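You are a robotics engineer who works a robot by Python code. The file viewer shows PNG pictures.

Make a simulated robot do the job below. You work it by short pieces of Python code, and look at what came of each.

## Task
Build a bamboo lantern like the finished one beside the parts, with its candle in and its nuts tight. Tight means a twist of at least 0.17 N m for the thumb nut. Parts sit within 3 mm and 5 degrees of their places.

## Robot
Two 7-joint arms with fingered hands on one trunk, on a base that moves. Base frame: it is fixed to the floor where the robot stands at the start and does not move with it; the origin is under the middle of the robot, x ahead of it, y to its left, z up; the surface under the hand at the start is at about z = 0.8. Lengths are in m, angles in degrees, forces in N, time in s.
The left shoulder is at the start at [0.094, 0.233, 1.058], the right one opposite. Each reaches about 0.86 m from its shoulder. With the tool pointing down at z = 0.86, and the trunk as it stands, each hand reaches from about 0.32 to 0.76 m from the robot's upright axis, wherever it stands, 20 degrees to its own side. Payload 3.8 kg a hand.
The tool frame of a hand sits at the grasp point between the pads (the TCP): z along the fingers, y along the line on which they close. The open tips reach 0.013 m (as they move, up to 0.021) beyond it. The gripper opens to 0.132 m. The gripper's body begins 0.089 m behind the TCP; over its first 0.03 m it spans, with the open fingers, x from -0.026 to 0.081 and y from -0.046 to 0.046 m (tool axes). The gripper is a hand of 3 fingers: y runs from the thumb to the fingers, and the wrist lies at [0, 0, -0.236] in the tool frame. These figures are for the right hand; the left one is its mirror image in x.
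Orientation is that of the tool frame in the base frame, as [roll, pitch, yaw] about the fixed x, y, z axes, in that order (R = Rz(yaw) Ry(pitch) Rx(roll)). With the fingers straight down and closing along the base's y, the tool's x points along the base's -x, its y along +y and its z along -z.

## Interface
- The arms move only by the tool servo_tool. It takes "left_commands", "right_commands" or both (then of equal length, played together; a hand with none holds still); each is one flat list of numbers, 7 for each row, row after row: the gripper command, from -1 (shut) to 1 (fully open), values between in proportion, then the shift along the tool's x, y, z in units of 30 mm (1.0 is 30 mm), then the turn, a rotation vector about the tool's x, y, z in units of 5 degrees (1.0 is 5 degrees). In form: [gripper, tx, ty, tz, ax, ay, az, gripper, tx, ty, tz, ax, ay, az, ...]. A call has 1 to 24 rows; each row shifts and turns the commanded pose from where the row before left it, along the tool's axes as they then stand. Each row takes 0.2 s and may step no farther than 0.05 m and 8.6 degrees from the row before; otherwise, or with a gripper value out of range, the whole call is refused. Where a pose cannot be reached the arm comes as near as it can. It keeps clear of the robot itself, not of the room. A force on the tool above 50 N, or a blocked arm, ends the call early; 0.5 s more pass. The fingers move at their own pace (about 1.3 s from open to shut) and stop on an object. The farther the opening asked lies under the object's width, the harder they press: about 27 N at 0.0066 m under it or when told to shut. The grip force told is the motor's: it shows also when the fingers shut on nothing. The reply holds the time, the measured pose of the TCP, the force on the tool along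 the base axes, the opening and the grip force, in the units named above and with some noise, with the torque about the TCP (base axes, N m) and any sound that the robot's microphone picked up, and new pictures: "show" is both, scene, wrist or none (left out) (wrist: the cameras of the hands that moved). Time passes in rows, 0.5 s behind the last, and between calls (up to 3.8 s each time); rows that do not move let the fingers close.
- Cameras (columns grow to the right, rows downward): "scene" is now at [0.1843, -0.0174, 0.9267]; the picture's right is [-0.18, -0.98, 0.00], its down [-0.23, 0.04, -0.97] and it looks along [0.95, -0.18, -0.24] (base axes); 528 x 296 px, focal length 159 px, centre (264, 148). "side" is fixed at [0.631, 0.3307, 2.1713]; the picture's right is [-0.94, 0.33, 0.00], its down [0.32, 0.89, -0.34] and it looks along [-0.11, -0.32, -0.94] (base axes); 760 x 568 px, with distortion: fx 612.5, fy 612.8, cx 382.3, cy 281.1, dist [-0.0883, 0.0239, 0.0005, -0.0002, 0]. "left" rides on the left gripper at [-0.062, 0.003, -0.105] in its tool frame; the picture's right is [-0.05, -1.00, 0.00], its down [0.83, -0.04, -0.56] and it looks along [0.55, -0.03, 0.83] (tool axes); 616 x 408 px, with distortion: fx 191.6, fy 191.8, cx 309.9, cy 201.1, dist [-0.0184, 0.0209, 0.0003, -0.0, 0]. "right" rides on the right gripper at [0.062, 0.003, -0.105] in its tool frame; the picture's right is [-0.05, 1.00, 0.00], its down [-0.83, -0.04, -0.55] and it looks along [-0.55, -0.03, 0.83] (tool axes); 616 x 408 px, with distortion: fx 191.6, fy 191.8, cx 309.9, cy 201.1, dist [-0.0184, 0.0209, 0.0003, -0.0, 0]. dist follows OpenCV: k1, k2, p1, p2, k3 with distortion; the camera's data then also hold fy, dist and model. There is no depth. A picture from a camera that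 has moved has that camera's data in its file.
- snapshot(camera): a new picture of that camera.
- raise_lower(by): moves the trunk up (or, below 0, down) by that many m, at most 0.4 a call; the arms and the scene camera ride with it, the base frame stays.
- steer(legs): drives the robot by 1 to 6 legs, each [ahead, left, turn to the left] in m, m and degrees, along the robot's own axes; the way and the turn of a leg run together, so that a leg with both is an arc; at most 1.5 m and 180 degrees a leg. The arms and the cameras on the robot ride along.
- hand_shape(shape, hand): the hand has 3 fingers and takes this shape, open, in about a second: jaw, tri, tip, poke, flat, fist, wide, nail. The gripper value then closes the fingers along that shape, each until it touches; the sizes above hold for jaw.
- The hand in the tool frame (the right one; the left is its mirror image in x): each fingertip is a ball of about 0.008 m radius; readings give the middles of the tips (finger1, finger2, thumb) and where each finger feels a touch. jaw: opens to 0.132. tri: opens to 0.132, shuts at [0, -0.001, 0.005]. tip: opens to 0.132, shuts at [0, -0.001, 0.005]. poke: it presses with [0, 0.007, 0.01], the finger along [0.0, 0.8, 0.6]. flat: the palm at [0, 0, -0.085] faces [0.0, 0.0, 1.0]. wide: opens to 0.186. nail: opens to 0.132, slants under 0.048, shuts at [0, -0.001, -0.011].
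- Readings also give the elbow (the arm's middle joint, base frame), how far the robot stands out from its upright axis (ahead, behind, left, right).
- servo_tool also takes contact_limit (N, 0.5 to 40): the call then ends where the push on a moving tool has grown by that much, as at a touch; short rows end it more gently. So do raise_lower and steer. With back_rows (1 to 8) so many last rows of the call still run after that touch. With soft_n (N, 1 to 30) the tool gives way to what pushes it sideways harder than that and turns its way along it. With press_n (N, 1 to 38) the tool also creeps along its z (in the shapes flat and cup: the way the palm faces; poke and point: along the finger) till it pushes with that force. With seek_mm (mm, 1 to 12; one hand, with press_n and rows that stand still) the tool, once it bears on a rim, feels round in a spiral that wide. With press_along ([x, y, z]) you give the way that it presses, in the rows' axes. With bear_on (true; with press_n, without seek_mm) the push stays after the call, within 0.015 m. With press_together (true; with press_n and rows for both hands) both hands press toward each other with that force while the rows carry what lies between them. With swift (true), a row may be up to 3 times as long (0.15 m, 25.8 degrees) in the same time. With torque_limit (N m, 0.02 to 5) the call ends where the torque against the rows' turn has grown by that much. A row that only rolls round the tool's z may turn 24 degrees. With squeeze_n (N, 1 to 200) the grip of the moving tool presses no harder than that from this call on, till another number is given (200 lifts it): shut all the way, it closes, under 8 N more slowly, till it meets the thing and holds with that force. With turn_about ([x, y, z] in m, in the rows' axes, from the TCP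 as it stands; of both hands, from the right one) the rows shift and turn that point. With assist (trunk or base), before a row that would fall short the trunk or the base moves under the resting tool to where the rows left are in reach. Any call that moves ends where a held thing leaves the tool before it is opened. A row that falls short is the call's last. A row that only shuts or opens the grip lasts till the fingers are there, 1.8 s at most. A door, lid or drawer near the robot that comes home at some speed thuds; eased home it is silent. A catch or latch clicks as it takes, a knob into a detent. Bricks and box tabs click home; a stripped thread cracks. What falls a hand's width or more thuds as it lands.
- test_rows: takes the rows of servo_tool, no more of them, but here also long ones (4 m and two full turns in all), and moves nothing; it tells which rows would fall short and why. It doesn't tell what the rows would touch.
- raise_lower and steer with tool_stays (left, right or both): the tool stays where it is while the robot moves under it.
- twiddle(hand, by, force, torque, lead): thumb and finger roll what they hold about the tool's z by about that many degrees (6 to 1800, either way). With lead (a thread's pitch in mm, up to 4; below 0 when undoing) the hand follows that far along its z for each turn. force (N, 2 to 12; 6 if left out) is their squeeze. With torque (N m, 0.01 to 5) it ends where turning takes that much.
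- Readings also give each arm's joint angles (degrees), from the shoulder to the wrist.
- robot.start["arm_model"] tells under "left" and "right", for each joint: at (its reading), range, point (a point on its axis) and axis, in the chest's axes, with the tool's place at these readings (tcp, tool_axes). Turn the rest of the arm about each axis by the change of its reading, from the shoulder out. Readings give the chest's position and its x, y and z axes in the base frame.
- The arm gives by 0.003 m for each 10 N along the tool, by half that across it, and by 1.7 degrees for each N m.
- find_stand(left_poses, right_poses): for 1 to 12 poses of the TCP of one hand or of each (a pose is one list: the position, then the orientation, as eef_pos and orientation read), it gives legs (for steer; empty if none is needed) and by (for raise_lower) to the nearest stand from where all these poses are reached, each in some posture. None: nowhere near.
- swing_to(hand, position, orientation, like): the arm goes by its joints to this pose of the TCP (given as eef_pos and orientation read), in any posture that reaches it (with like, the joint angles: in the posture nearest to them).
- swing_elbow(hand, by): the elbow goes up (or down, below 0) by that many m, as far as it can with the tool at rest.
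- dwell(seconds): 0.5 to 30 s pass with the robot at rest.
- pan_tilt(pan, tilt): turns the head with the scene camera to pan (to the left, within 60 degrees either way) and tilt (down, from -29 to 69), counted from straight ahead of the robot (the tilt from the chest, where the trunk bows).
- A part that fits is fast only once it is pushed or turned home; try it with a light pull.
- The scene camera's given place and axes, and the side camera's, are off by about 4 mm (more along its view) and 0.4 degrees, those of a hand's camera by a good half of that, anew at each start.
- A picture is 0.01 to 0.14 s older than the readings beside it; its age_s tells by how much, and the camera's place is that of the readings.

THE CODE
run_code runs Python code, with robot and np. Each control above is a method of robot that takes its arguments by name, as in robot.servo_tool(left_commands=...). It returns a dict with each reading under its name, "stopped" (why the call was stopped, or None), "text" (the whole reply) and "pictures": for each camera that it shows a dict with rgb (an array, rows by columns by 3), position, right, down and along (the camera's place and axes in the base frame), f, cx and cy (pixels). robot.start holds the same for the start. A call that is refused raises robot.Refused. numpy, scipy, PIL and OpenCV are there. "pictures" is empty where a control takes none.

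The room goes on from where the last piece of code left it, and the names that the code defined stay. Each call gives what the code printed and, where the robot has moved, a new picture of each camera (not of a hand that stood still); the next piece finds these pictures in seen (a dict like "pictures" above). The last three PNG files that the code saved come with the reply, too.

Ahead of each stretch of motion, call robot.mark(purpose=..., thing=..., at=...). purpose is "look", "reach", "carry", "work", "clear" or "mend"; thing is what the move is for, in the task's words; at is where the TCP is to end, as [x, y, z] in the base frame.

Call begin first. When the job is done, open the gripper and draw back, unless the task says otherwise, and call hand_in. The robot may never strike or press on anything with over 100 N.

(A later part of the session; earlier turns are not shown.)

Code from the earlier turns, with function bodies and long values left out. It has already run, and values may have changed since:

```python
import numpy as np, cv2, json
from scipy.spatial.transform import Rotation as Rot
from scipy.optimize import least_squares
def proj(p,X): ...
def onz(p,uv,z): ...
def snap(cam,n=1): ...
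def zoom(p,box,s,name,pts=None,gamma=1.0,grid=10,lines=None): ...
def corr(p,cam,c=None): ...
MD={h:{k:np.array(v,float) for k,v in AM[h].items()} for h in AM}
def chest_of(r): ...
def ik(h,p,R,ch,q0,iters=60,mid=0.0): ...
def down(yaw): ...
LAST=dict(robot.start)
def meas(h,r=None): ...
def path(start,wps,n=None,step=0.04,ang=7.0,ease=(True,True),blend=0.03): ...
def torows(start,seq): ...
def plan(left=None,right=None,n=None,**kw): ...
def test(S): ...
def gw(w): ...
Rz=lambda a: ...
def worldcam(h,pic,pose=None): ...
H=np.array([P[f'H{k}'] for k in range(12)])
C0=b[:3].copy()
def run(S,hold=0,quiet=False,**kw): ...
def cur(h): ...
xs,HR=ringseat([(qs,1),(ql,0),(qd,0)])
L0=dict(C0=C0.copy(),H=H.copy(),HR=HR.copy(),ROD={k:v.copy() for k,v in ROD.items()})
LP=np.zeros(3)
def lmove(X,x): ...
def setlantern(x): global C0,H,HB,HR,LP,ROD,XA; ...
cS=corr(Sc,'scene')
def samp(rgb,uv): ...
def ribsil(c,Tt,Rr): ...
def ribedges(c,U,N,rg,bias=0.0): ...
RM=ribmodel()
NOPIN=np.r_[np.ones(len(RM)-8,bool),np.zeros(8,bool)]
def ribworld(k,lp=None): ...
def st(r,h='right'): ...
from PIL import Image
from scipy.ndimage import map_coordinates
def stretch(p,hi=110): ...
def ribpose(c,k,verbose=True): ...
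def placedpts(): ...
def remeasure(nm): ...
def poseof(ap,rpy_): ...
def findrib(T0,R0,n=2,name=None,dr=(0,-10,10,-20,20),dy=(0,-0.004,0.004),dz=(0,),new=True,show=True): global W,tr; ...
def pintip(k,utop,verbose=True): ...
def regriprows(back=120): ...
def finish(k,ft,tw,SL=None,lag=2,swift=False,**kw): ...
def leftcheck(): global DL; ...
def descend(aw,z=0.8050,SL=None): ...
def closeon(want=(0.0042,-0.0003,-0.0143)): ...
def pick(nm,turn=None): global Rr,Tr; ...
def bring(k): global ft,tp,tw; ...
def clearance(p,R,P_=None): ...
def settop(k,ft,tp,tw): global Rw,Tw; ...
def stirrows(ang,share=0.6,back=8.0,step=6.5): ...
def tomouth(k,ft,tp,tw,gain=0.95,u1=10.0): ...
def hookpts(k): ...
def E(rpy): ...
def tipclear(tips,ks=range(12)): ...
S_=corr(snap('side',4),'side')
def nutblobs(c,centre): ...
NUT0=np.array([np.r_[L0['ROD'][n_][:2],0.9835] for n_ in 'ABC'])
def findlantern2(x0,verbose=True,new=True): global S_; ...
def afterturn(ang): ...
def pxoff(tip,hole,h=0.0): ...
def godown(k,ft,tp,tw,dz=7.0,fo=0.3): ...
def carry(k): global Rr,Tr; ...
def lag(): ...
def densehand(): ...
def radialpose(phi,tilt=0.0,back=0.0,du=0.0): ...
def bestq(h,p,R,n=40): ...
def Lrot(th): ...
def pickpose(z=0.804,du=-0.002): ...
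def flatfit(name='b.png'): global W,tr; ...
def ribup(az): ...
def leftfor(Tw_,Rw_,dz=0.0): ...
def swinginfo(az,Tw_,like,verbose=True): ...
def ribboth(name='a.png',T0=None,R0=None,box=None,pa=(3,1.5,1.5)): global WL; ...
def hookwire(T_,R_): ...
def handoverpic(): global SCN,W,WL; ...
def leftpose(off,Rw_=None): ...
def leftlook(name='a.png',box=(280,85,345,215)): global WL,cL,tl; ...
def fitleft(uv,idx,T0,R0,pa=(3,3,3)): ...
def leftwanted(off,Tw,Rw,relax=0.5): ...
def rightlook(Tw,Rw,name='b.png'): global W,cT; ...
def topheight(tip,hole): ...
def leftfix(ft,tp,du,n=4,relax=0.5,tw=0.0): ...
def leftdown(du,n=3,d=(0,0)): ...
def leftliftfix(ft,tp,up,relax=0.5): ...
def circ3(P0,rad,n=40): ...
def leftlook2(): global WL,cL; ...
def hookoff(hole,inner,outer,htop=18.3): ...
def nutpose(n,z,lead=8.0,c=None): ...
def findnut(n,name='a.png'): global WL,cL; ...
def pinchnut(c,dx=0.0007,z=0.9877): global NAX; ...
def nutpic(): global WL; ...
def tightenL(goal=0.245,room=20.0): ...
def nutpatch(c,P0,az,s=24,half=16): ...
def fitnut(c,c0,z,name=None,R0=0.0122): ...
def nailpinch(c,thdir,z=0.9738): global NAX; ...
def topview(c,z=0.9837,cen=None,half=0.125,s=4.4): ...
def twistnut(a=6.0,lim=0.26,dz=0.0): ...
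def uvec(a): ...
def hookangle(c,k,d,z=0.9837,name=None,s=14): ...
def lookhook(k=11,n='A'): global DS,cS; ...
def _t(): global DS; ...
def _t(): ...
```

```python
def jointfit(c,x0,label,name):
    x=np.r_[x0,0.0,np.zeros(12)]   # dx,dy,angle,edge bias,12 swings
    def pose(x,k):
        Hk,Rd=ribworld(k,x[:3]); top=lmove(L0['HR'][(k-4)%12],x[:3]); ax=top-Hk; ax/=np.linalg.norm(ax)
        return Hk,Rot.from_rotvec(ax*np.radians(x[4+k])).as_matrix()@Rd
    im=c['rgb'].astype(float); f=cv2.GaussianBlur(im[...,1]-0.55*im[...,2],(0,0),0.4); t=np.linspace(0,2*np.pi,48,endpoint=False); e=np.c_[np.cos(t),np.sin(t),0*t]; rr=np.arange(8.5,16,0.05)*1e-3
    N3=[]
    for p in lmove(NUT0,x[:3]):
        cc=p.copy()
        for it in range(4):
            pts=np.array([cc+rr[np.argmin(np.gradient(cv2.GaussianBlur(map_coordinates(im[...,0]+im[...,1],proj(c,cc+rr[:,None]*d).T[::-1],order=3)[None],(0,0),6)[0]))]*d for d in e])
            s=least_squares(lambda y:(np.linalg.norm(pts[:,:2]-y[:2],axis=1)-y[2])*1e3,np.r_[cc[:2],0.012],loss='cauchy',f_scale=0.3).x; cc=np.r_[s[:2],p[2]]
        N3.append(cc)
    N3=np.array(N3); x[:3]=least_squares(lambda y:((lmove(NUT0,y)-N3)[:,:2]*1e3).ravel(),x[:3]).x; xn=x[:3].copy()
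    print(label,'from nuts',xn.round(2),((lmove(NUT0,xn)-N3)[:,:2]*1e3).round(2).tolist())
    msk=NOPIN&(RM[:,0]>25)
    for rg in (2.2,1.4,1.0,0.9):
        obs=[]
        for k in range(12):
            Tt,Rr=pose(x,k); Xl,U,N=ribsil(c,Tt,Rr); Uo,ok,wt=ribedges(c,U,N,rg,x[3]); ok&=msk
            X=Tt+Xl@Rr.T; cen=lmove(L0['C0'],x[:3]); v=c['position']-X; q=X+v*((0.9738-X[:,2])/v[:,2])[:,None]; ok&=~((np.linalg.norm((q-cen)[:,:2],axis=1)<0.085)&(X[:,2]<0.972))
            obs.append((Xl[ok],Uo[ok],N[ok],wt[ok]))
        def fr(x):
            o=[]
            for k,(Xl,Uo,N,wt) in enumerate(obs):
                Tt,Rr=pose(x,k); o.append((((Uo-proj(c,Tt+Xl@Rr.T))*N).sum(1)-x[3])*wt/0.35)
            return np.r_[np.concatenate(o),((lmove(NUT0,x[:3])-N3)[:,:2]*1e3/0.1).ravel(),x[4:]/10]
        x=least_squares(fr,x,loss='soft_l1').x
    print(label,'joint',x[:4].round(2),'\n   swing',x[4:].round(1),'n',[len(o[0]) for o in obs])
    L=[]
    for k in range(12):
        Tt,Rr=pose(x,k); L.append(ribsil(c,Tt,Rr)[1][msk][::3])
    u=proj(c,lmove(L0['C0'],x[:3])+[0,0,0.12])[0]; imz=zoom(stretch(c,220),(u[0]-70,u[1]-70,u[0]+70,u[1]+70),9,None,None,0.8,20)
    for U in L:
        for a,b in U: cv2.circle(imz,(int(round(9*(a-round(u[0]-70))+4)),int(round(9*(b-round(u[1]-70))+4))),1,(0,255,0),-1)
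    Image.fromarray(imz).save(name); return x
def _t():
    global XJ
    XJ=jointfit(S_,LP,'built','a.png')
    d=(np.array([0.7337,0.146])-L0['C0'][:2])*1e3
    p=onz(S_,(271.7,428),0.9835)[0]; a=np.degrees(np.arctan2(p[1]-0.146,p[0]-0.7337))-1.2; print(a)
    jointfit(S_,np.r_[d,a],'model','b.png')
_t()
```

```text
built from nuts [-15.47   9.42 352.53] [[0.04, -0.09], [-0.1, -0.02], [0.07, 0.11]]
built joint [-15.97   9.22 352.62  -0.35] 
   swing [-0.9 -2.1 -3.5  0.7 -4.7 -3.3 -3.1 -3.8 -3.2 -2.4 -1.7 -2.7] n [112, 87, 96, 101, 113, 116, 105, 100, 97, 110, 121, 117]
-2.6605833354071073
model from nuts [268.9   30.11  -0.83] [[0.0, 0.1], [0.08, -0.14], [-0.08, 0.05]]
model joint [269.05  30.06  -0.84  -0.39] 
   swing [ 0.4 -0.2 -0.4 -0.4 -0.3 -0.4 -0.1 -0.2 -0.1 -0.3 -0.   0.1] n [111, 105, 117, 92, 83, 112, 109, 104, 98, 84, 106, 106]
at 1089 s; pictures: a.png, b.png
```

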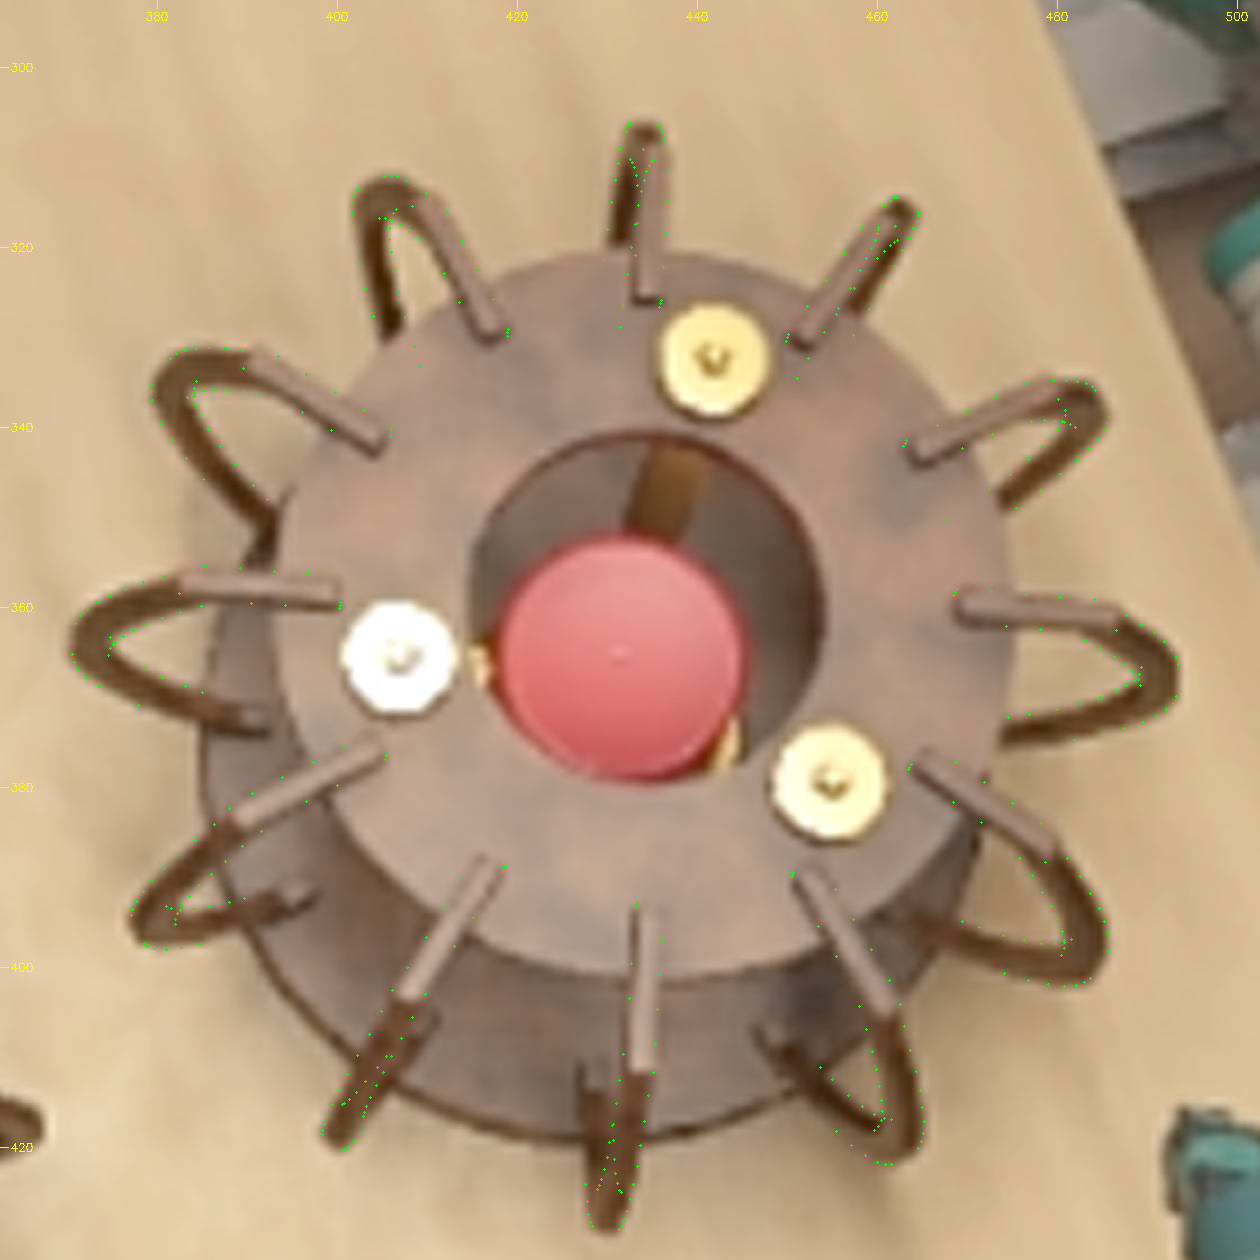

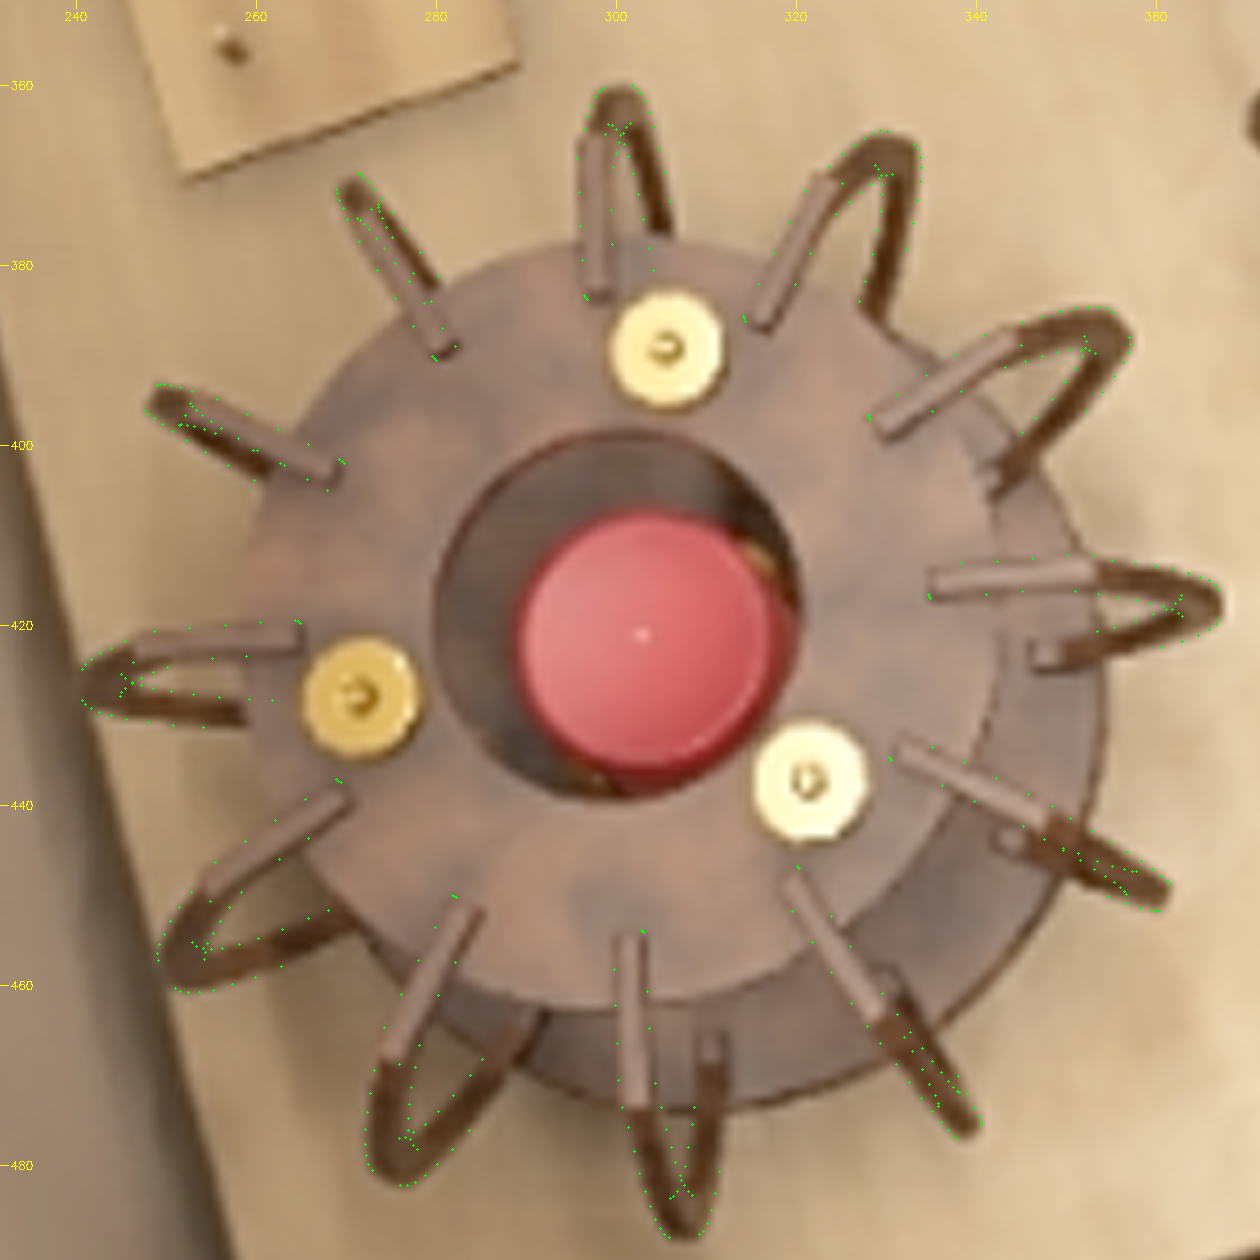

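```python
setlantern(np.array([-15.6,9.35,352.55]))
ZB=0.955; LB=0.0375; GN=gw(0.085); TIPN=np.array([-0.0119,0.0496,0.0050])
def ribaz(k): return np.degrees(np.arctan2(*(H[k]-C0)[1::-1]))%360
def axisat(k,z): a=H[k]; b=HR[(k-4)%12]; return a+(b-a)*(z-a[2])/(b[2]-a[2])
def nudgepose(k,gap,out=0.0,dz=0.0,eps=-3.0):
    az=ribaz(k); R=down(az+eps); ball=axisat(k,ZB)+(LB+out)*uvec(az)-(0.0109+0.0025+gap)*uvec(az+90)+[0.0014,-0.0003,dz]+0.0012*R[:,0]
    return ball-R@TIPN,R
def _t():
    m=np.abs(RM[:,0]-(ZB-0.8235)*1e3)<4; print('bow at ball height',RM[m][:,:2].round(1).tolist(),'axis r',np.linalg.norm((axisat(2,ZB)-C0)[:2]),'H r',np.linalg.norm((H[2]-C0)[:2]))
    ch=chest_of(LAST); q=np.array(LAST['left_joint angles'])
    for k in (2,4,5,6,7,8):
        p,R=nudgepose(k,0.006); q,err,pts=ik('left',p,R,ch,q,mid=0.02); print(k,round(ribaz(k),1),p.round(3),q.round(0),round(err,4),pts[3].round(2))
    print(MD['left']['range'].T)
    p,R=nudgepose(2,0.006); a,_=nudgepose(2,0.016,0.012,0.05); b,_=nudgepose(2,0.014)
    S=plan(left=[(a,R,GN),(b,R,GN),(p,R,GN)],ang=8,blend=0.012); print(len(S['left'])); test(S)
_t()
```

```text
bow at ball height [[129.3, 30.7], [131.9, 29.4], [128.1, 22.0], [134.4, 28.1], [130.6, 20.8], [133.0, 19.4], [135.4, 18.1]] axis r 0.07419237107226605 H r 0.08582249301121629
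2 68.7 [0.469 0.253 0.96 ] [ 128.   95.  -84.  109.  -71.   95. -162.] 0.0 [0.23 0.43 1.16]
4 128.7 [0.348 0.204 0.96 ] [131. 104. -77. 136. -63.  94. -83.] 0.0 [0.18 0.45 1.16]
5 158.7 [0.322 0.142 0.96 ] [132.  94. -73. 141. -59.  92. -37.] 0.0 [0.23 0.43 1.17]
6 188.7 [0.33  0.075 0.96 ] [135.  79. -74. 138. -60.  89.   5.] 0.0 [0.3  0.37 1.19]
7 218.7 [0.37  0.021 0.96 ] [137.  67. -78. 127. -64.  88.  35.] 0.0 [0.34 0.32 1.19]
8 248.7 [ 0.433 -0.005  0.96 ] [137.  60. -82. 112. -66.  88.  57.] 0.0 [0.36 0.28 1.19]
[[ -66.  -23. -147.    2. -164. -115. -172.]
 [ 170.  147.  147.  144.  164.  115.  172.]]
15
  test: every row is in reach
left fingertips at the last pose, as now bent (base frame): [[0.531, 0.212, 0.955], [0.541, 0.234, 0.955], [0.4, 0.284, 0.956]]
at 1089 s; pictures: scene, side
```

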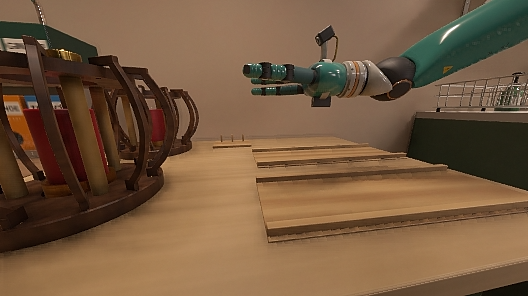

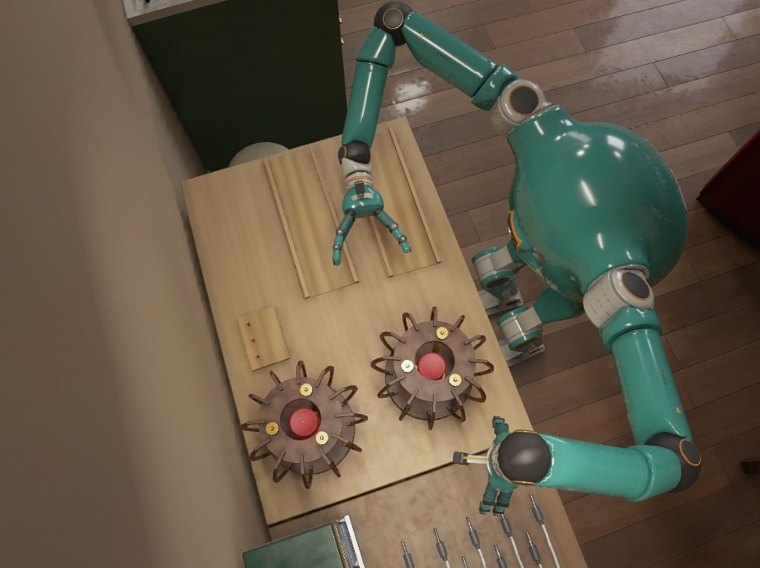

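```python
LB=0.0365
def hookfit(c,k,d0):
    """offset (mm, counter-clockwise +) and direction (deg) of hook k's top face in a hand picture, read frame"""
    Pv=np.r_[(HR[(k-4)%12]+d0)[:2],0.9837]; az=ribaz(k); im=cv2.GaussianBlur(c['rgb'].astype(np.float32),(0,0),0.4); ys=np.arange(0,28,1.0)*1e-3
    side=np.sign((c['position']-Pv)@uvec(az+90)); best=(-1,)
    def g(Pw,n):
        a=samp(im,proj(c,Pw+n*0.0004)); b=samp(im,proj(c,Pw-n*0.0004)); return np.mean(np.tanh(np.linalg.norm(a-b,axis=-1)/(0.5*(a+b).mean(-1)+15)/0.35))
    for rng in (0,1):
        offs,ths=(np.arange(-7,7.01,0.35),np.arange(-9,9.1,1.0)) if rng==0 else (best[1]+np.arange(-0.5,0.51,0.1),best[2]+np.arange(-1.2,1.21,0.2))
        for o in offs:
            for t in ths:
                u=uvec(az+t); n=uvec(az+t+90); L=Pv+uvec(az+90)*o*1e-3+uvec(az)*0.014+(ys[:,None]-0.014)*u
                s=g(L+n*0.0028,n)+g(L-n*0.0028,n)+0.7*g(L+n*0.0028*side-[0,0,0.0098],n)
                if s>best[0]: best=(s,o,t)
    s,o,t=best; u=uvec(az+t); mid=Pv+uvec(az+90)*o*1e-3+uvec(az)*0.014
    return s,o,t,mid,u
def looknudge(k,name='a.png'):
    global cS
    pl,Rl=meas('left'); cS=worldcam('left',snap('left',6),(pl,Rl)); d0=np.array([0.0014,-0.0003,0])+0.0036*Rl[:,0]*[1,1,0]
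    s,o,t,mid,u=hookfit(cS,k,d0); n=np.cross([0,0,1],u); ball=pl+Rl@np.array(LAST['left_fingertips'][0]); gap=-(ball-mid)@n-0.0109
    print('  rib',k,'score %.2f offset %.1f direction %.1f gap %.1f mm; ball r %.1f z %.4f'%(s,o,t,gap*1e3,np.linalg.norm((ball-C0-[0.0014,-0.0003,0]-0.0012*Rl[:,0])[:2])*1e3,ball[2]))
    Ls=[proj(cS,np.array([mid-u*0.018+n*e,mid+u*0.017+n*e])) for e in (-0.0028,0.0028)]; ub=proj(cS,ball)[0]; um=proj(cS,mid)[0]; cc=0.5*(ub+um)
    im=zoom(stretch(cS,170),(cc[0]-65,cc[1]-70,cc[0]+65,cc[1]+70),6,name,[ub],0.75,20,Ls); return t,gap,im
def _t():
    p,R=nudgepose(2,0.005); a,_=nudgepose(2,0.011,0.010,0.055); b,_=nudgepose(2,0.011)
    S=plan(left=[(a,R,GN),(b,R,GN),(p,R,GN)],ang=8,step=0.03,blend=0.004)['left']
    S=S[:-1]+[(b+(p-b)*0.1,R,GN),(b+(p-b)*0.65,R,GN),(p,R,GN)] if np.linalg.norm(S[-2][0]-b)>0.004 else S
    print([(np.round((s[0]-p)*1e3)).tolist() for s in S[-7:]])
    robot.mark(purpose='mend',thing='rib',at=[float(x) for x in p])
    r=run({'left':S},quiet=True); st(r,'left'); print(r['stopped'],r['left_orientation'],((meas('left')[0]-p)*1e3).round(1))
    looknudge(2)
_t()
```

```text
[[1.0, 27.0, 69.0], [4.0, 19.0, 64.0], [8.0, 11.0, 58.0], [8.0, 5.0, 42.0], [7.0, 0.0, 15.0], [5.0, -2.0, 0.0], [0.0, 0.0, 0.0]]
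1092.3 [0.4658, 0.2522, 0.9596] w 0.082 g 0.1 F [-0.1, 0.0, 0.0] [[-11.9, 49.5, 4.9], [11.7, 50.6, 5.7], [-0.3, -51.5, 3.8]] touch None
None [-179.8, -0.1, 66.1] [-2.2  0.2 -0.4]
  rib 2 score 2.48 offset 1.5 direction -2.4 gap 5.8 mm; ball r 111.6 z 0.9545
at 1092 s; pictures: scene, left, side, a.png
```

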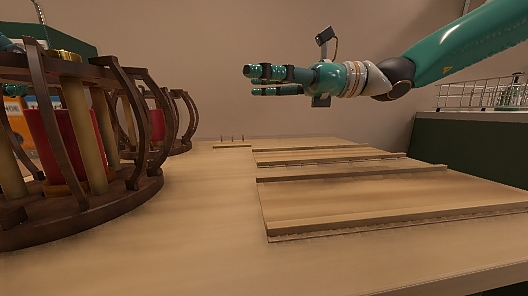

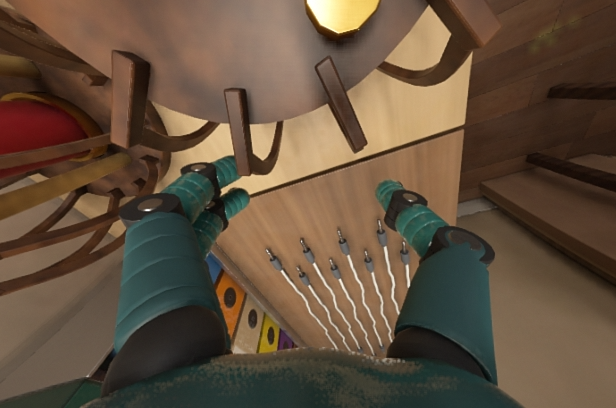

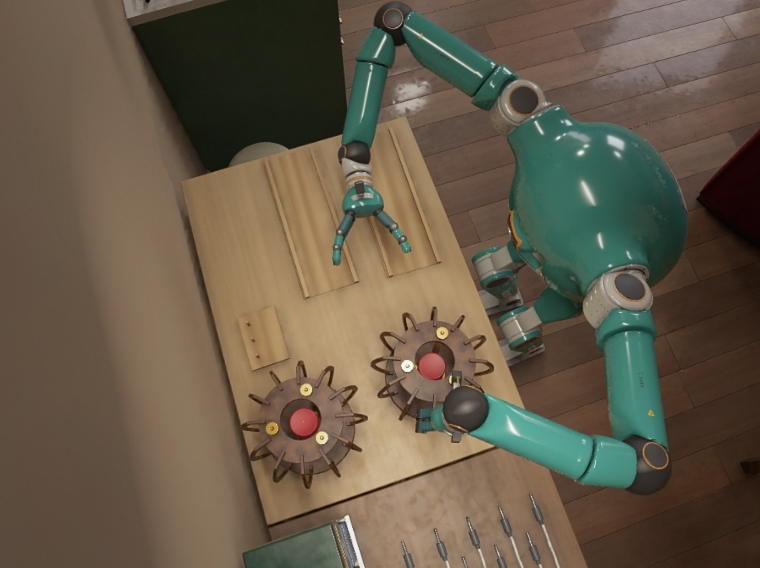

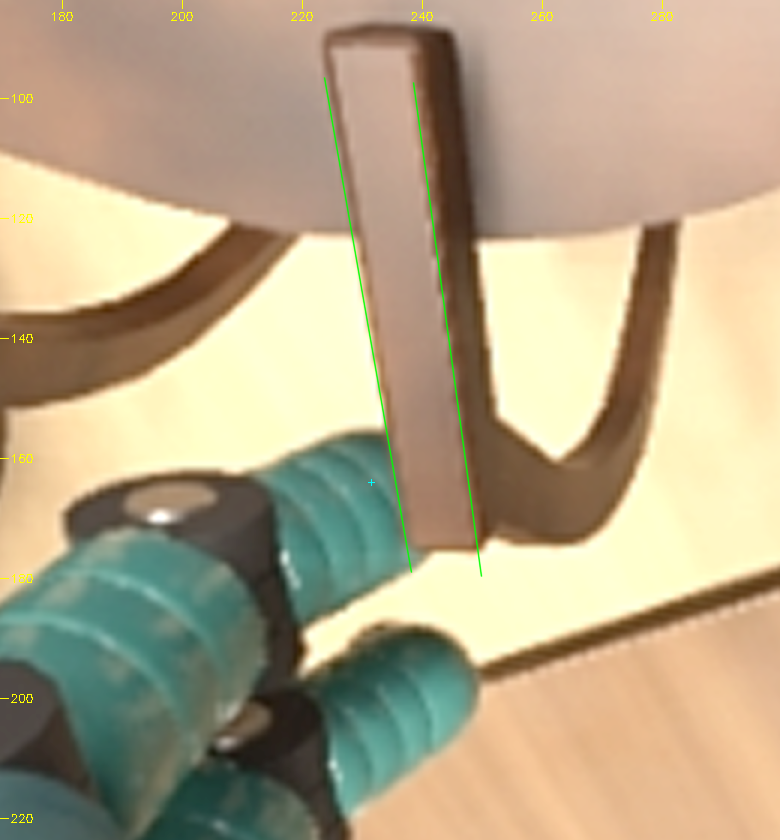

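```python
def nudge(k,dist):
    pc,R,g=cur('left'); n=uvec(ribaz(k)+90); p0=meas('left')[0]
    ds=[dist*0.4,dist-0.0018,dist-0.0007,dist] if dist>0.004 else [dist*0.5,dist]
    robot.mark(purpose='mend',thing='rib',at=[float(x) for x in pc+n*dist])
    r=run({'left':[(pc+n*d,R,g) for d in ds]},quiet=True); st(r,'left'); print('  moved %.1f of %.1f'%((meas('left')[0]-p0)@n*1e3,dist*1e3),r['stopped'])
    return looknudge(k)
_=nudge(2,0.0070)
```

```text
1093.4 [0.4614, 0.2556, 0.9621] w 0.082 g 0.0 F [-0.3, -0.5, -0.2] [[-11.9, 49.5, 4.9], [11.7, 50.6, 5.7], [-0.3, -51.5, 3.8]] touch None
  moved 5.3 of 7.0 None
  rib 2 score 2.47 offset -0.4 direction 0.4 gap -0.3 mm; ball r 112.4 z 0.9570
at 1093 s; pictures: scene, left, side, a.png
```

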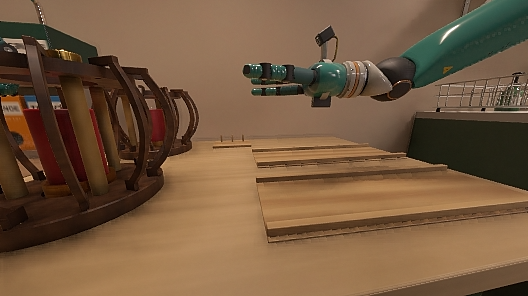

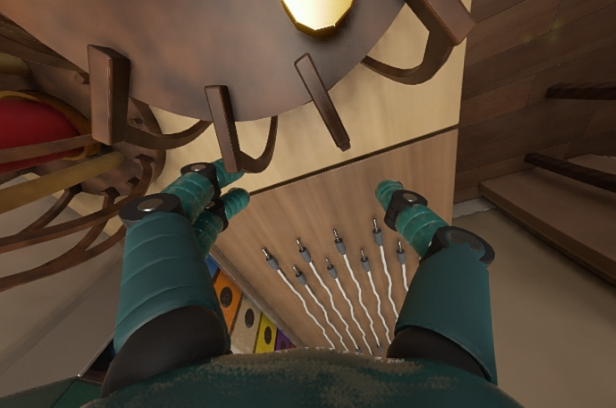

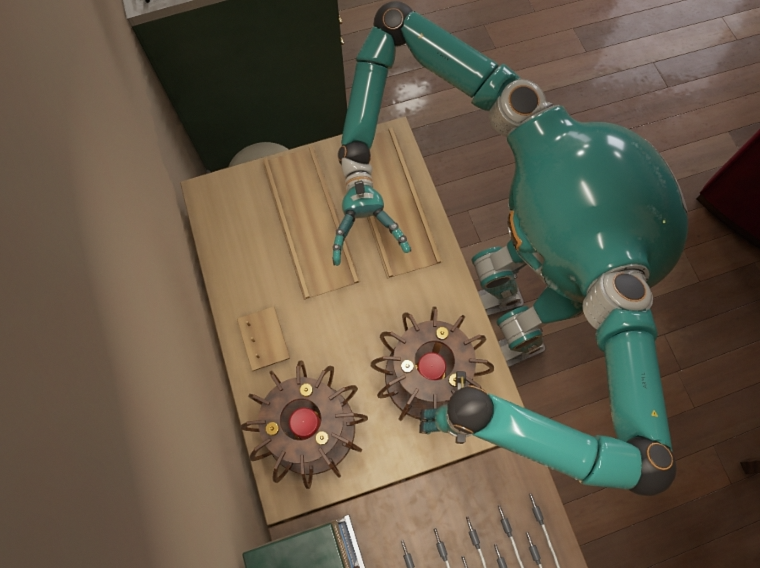

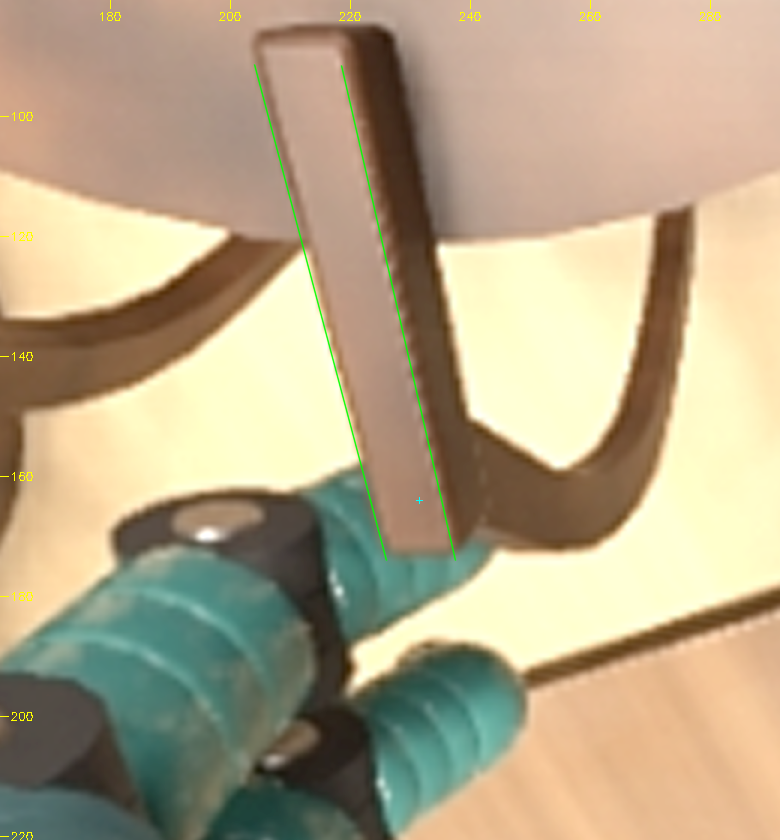

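```python
def hop(k0,k1):
    pc,Rcm,g=cur('left'); u0=uvec(ribaz(k0)); n0=uvec(ribaz(k0)+90); up=np.array([0,0,1.0])
    p,R=nudgepose(k1,0.005); b,_=nudgepose(k1,0.010); a,_=nudgepose(k1,0.011,0.019,0.022)
    w1=pc-n0*0.004+u0*0.005+up*0.005; w2=pc-n0*0.003+u0*0.019+up*0.022; D=(ribaz(k1)-ribaz(k0))%360; c=C0*[1,1,0]
    Wp=[(w2,Rz(1.5)@Rcm,g)]; m=int(round(D/15))
    for i in range(1,m):
        f=i/m; Wp.append(((1-f)*(c+Rz(D*f)@(w2-c))+f*(c+Rz(-D*(1-f))@(a-c)),Rz(D*f)@Rcm,g))
    Wp+=[(a,R,g)]
    S=[(pc-n0*0.002+u0*0.001+up*0.001,Rcm,g),(w1+(w2-w1)*0.15,Rcm,g)]; S+=path(S[-1],Wp,step=0.02,ang=8.0,blend=0.005,ease=(False,False))+[(a+(b-a)*0.65,R,g),(b,R,g),(p,R,g)]
    t=robot.test_rows(left_commands=sum(torows(cur('left'),S),[]))
    if 'every row is in reach' not in t['text']: print(t['text']); return None
    robot.mark(purpose='mend',thing='rib',at=[float(x) for x in p])
    r=run({'left':S},quiet=True); st(r,'left'); print(len(S),r['stopped'],r['left_orientation'],((meas('left')[0]-p)*1e3).round(1))
    return looknudge(k1)
_=hop(2,4)
```

```text
1096.5 [0.3464, 0.2026, 0.9593] w 0.0821 g 0.2 F [0.4, -0.4, 0.3] [[-11.9, 49.5, 4.9], [11.7, 50.6, 5.7], [-0.3, -51.5, 3.8]] touch None
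14 None [-179.9, 0.1, 126.0] [-1.8  0.  -0.7]
  rib 4 score 2.50 offset 0.1 direction -3.2 gap 4.7 mm; ball r 113.3 z 0.9543
at 1097 s; pictures: scene, left, side, a.png
```

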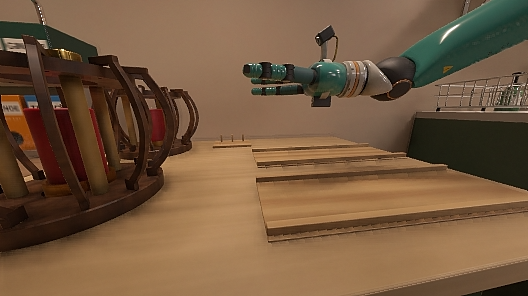

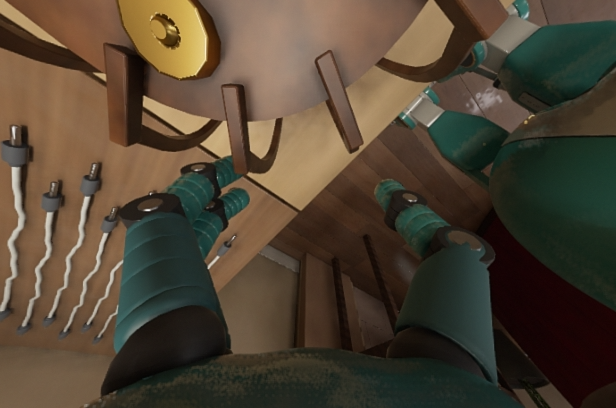

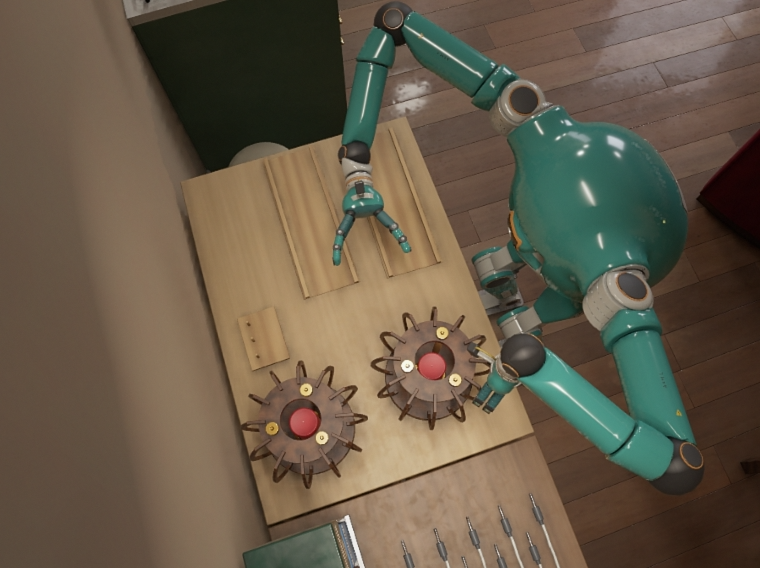

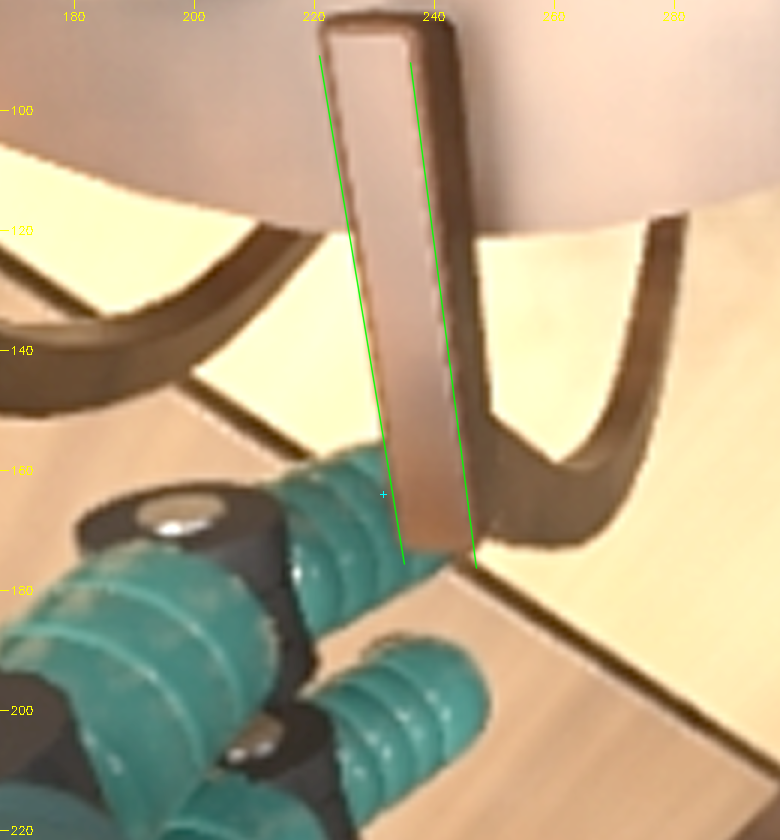

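```python
_=nudge(4,0.0069)
```

```text
1097.6 [0.3408, 0.1982, 0.96] w 0.0821 g 0.1 F [0.6, -0.4, 0.4] [[-11.9, 49.5, 4.9], [11.7, 50.6, 5.7], [-0.3, -51.5, 3.8]] touch None
  moved 7.1 of 6.9 None
  rib 4 score 2.47 offset 1.2 direction 1.4 gap 0.6 mm; ball r 112.4 z 0.9550
at 1098 s; pictures: scene, left, side, a.png
```

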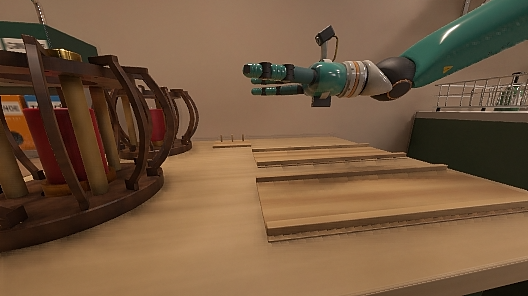

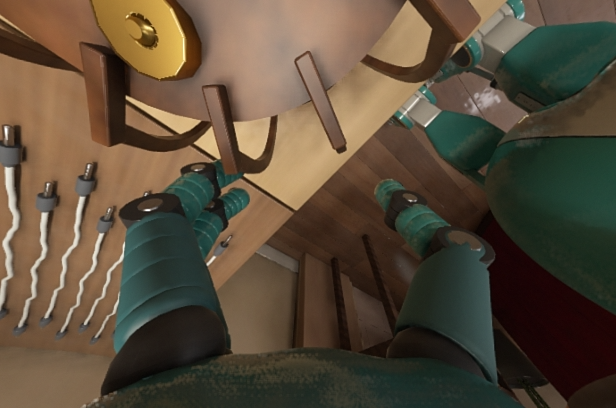

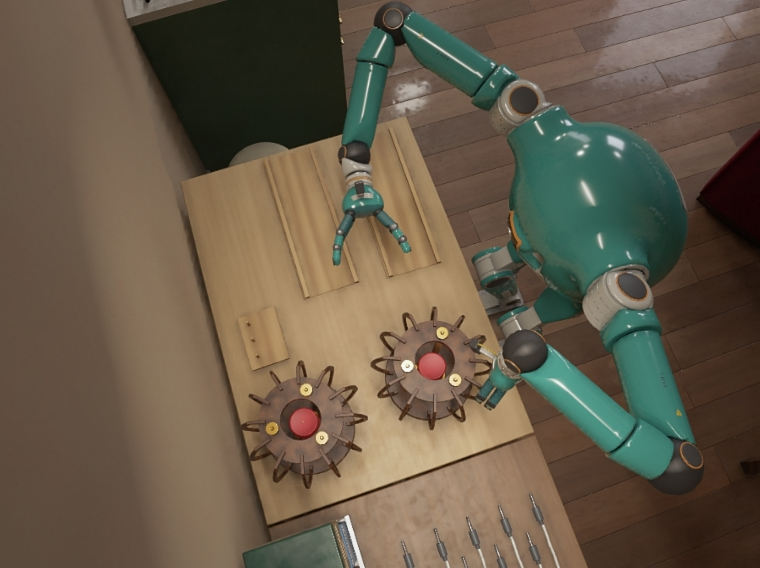

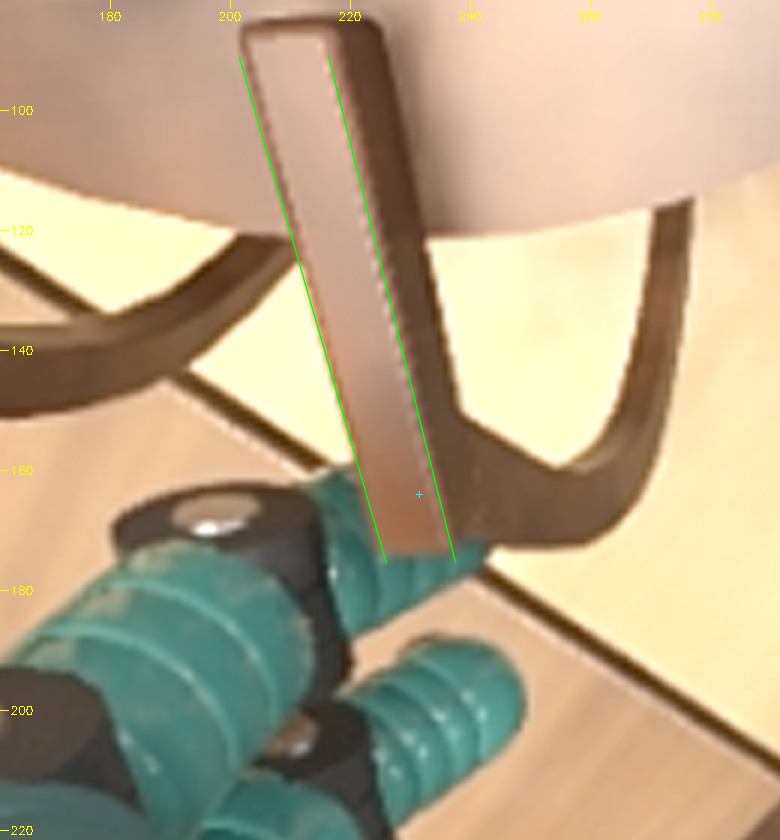

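```python
def fixrib(k0,k1):
    o=hop(k0,k1)
    if o is None: return
    t,gap,im=o
    if not(-5<t<-0.5 and 0.001<gap<0.009): print('check first'); return
    t2,gap2,im2=nudge(k1,gap+(0.6-t)*0.00064-0.0005); Image.fromarray(np.hstack([im,im2])).save('a.png'); return t2
fixrib(4,5)
```

```text
1100.0 [0.3218, 0.1404, 0.9617] w 0.0821 g 0.1 F [0.3, 1.4, 0.6] [[-11.9, 49.5, 4.9], [11.7, 50.6, 5.7], [-0.3, -51.5, 3.8]] touch None
10 None [179.7, 0.1, 156.0] [-0.7 -0.2  1.7]
  rib 5 score 2.50 offset -0.4 direction -2.0 gap 5.7 mm; ball r 112.6 z 0.9571
1101.0 [0.3201, 0.1355, 0.9616] w 0.0821 g 0.0 F [-1.0, -0.8, -0.7] [[-11.9, 49.5, 4.9], [11.7, 50.6, 5.7], [-0.3, -51.5, 3.8]] touch None
  moved 5.2 of 6.9 None
  rib 5 score 2.40 offset -1.2 direction -0.8 gap 0.2 mm; ball r 111.7 z 0.9569
at 1101 s; pictures: scene, left, side, a.png
```

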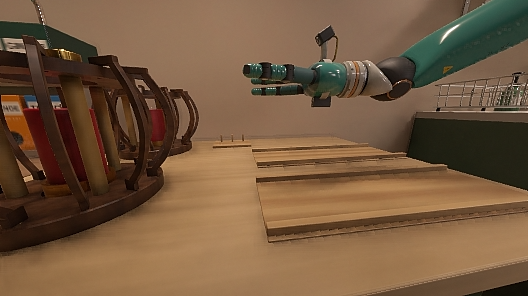

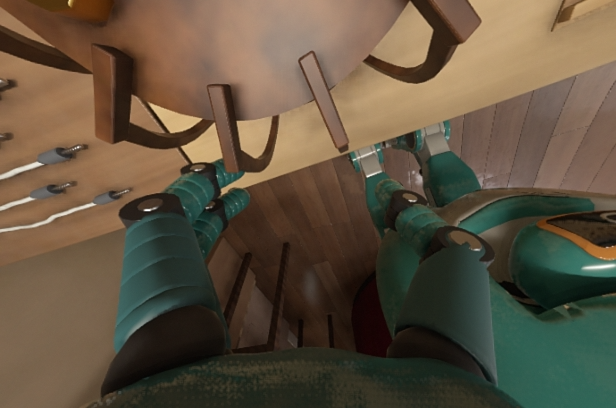

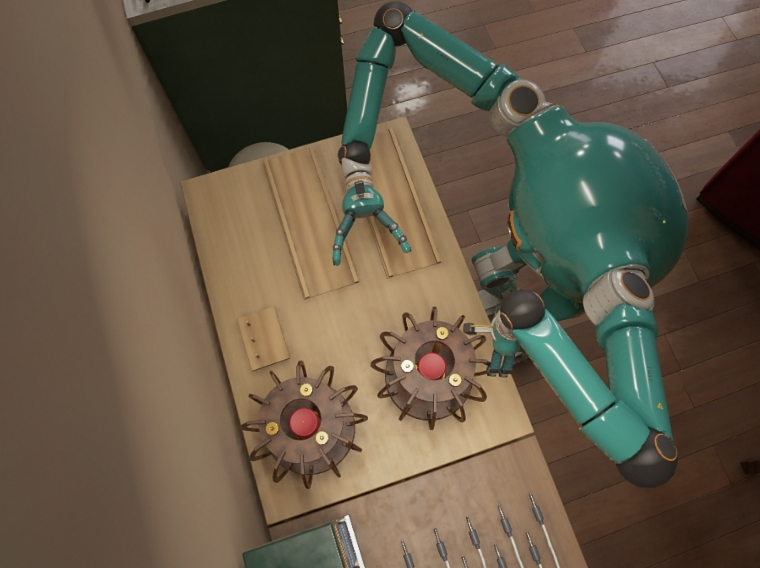

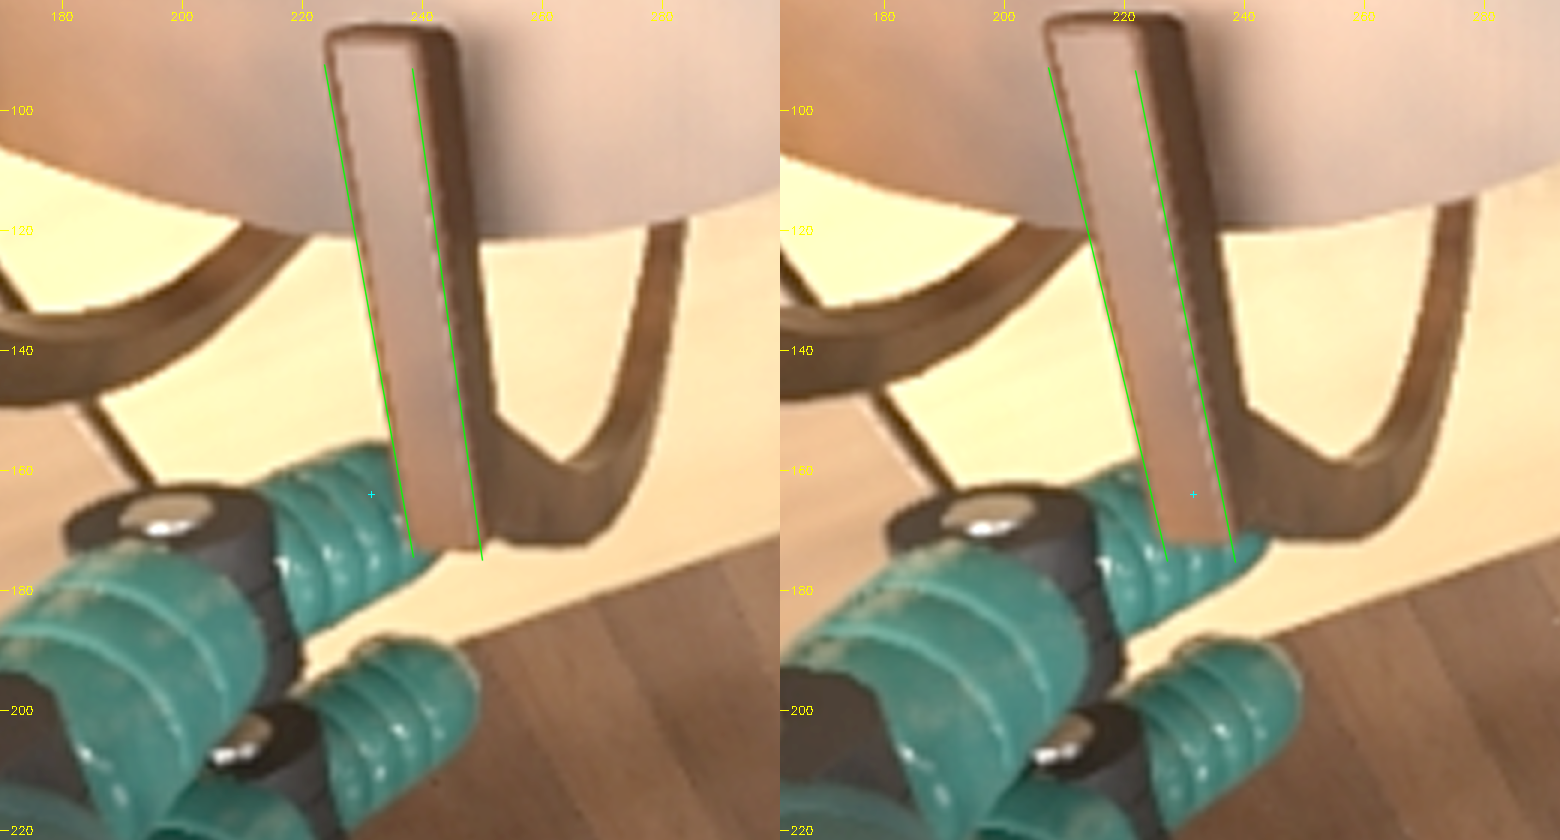

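```python
def _t():
    global S_
    S_=corr(snap('side',10),'side'); jointfit(S_,LP,'built','a.png')
_t()
```

```text
built from nuts [-15.46   9.42 352.53] [[0.05, -0.09], [-0.1, 0.0], [0.06, 0.09]]
built joint [-15.94   9.23 352.55  -0.36] 
   swing [-0.7 -2.  -0.3  0.9 -2.  -2.2 -3.  -3.5 -3.  -2.2 -1.6 -2.5] n [111, 90, 102, 109, 118, 67, 100, 99, 97, 110, 122, 119]
at 1101 s; pictures: a.png
```

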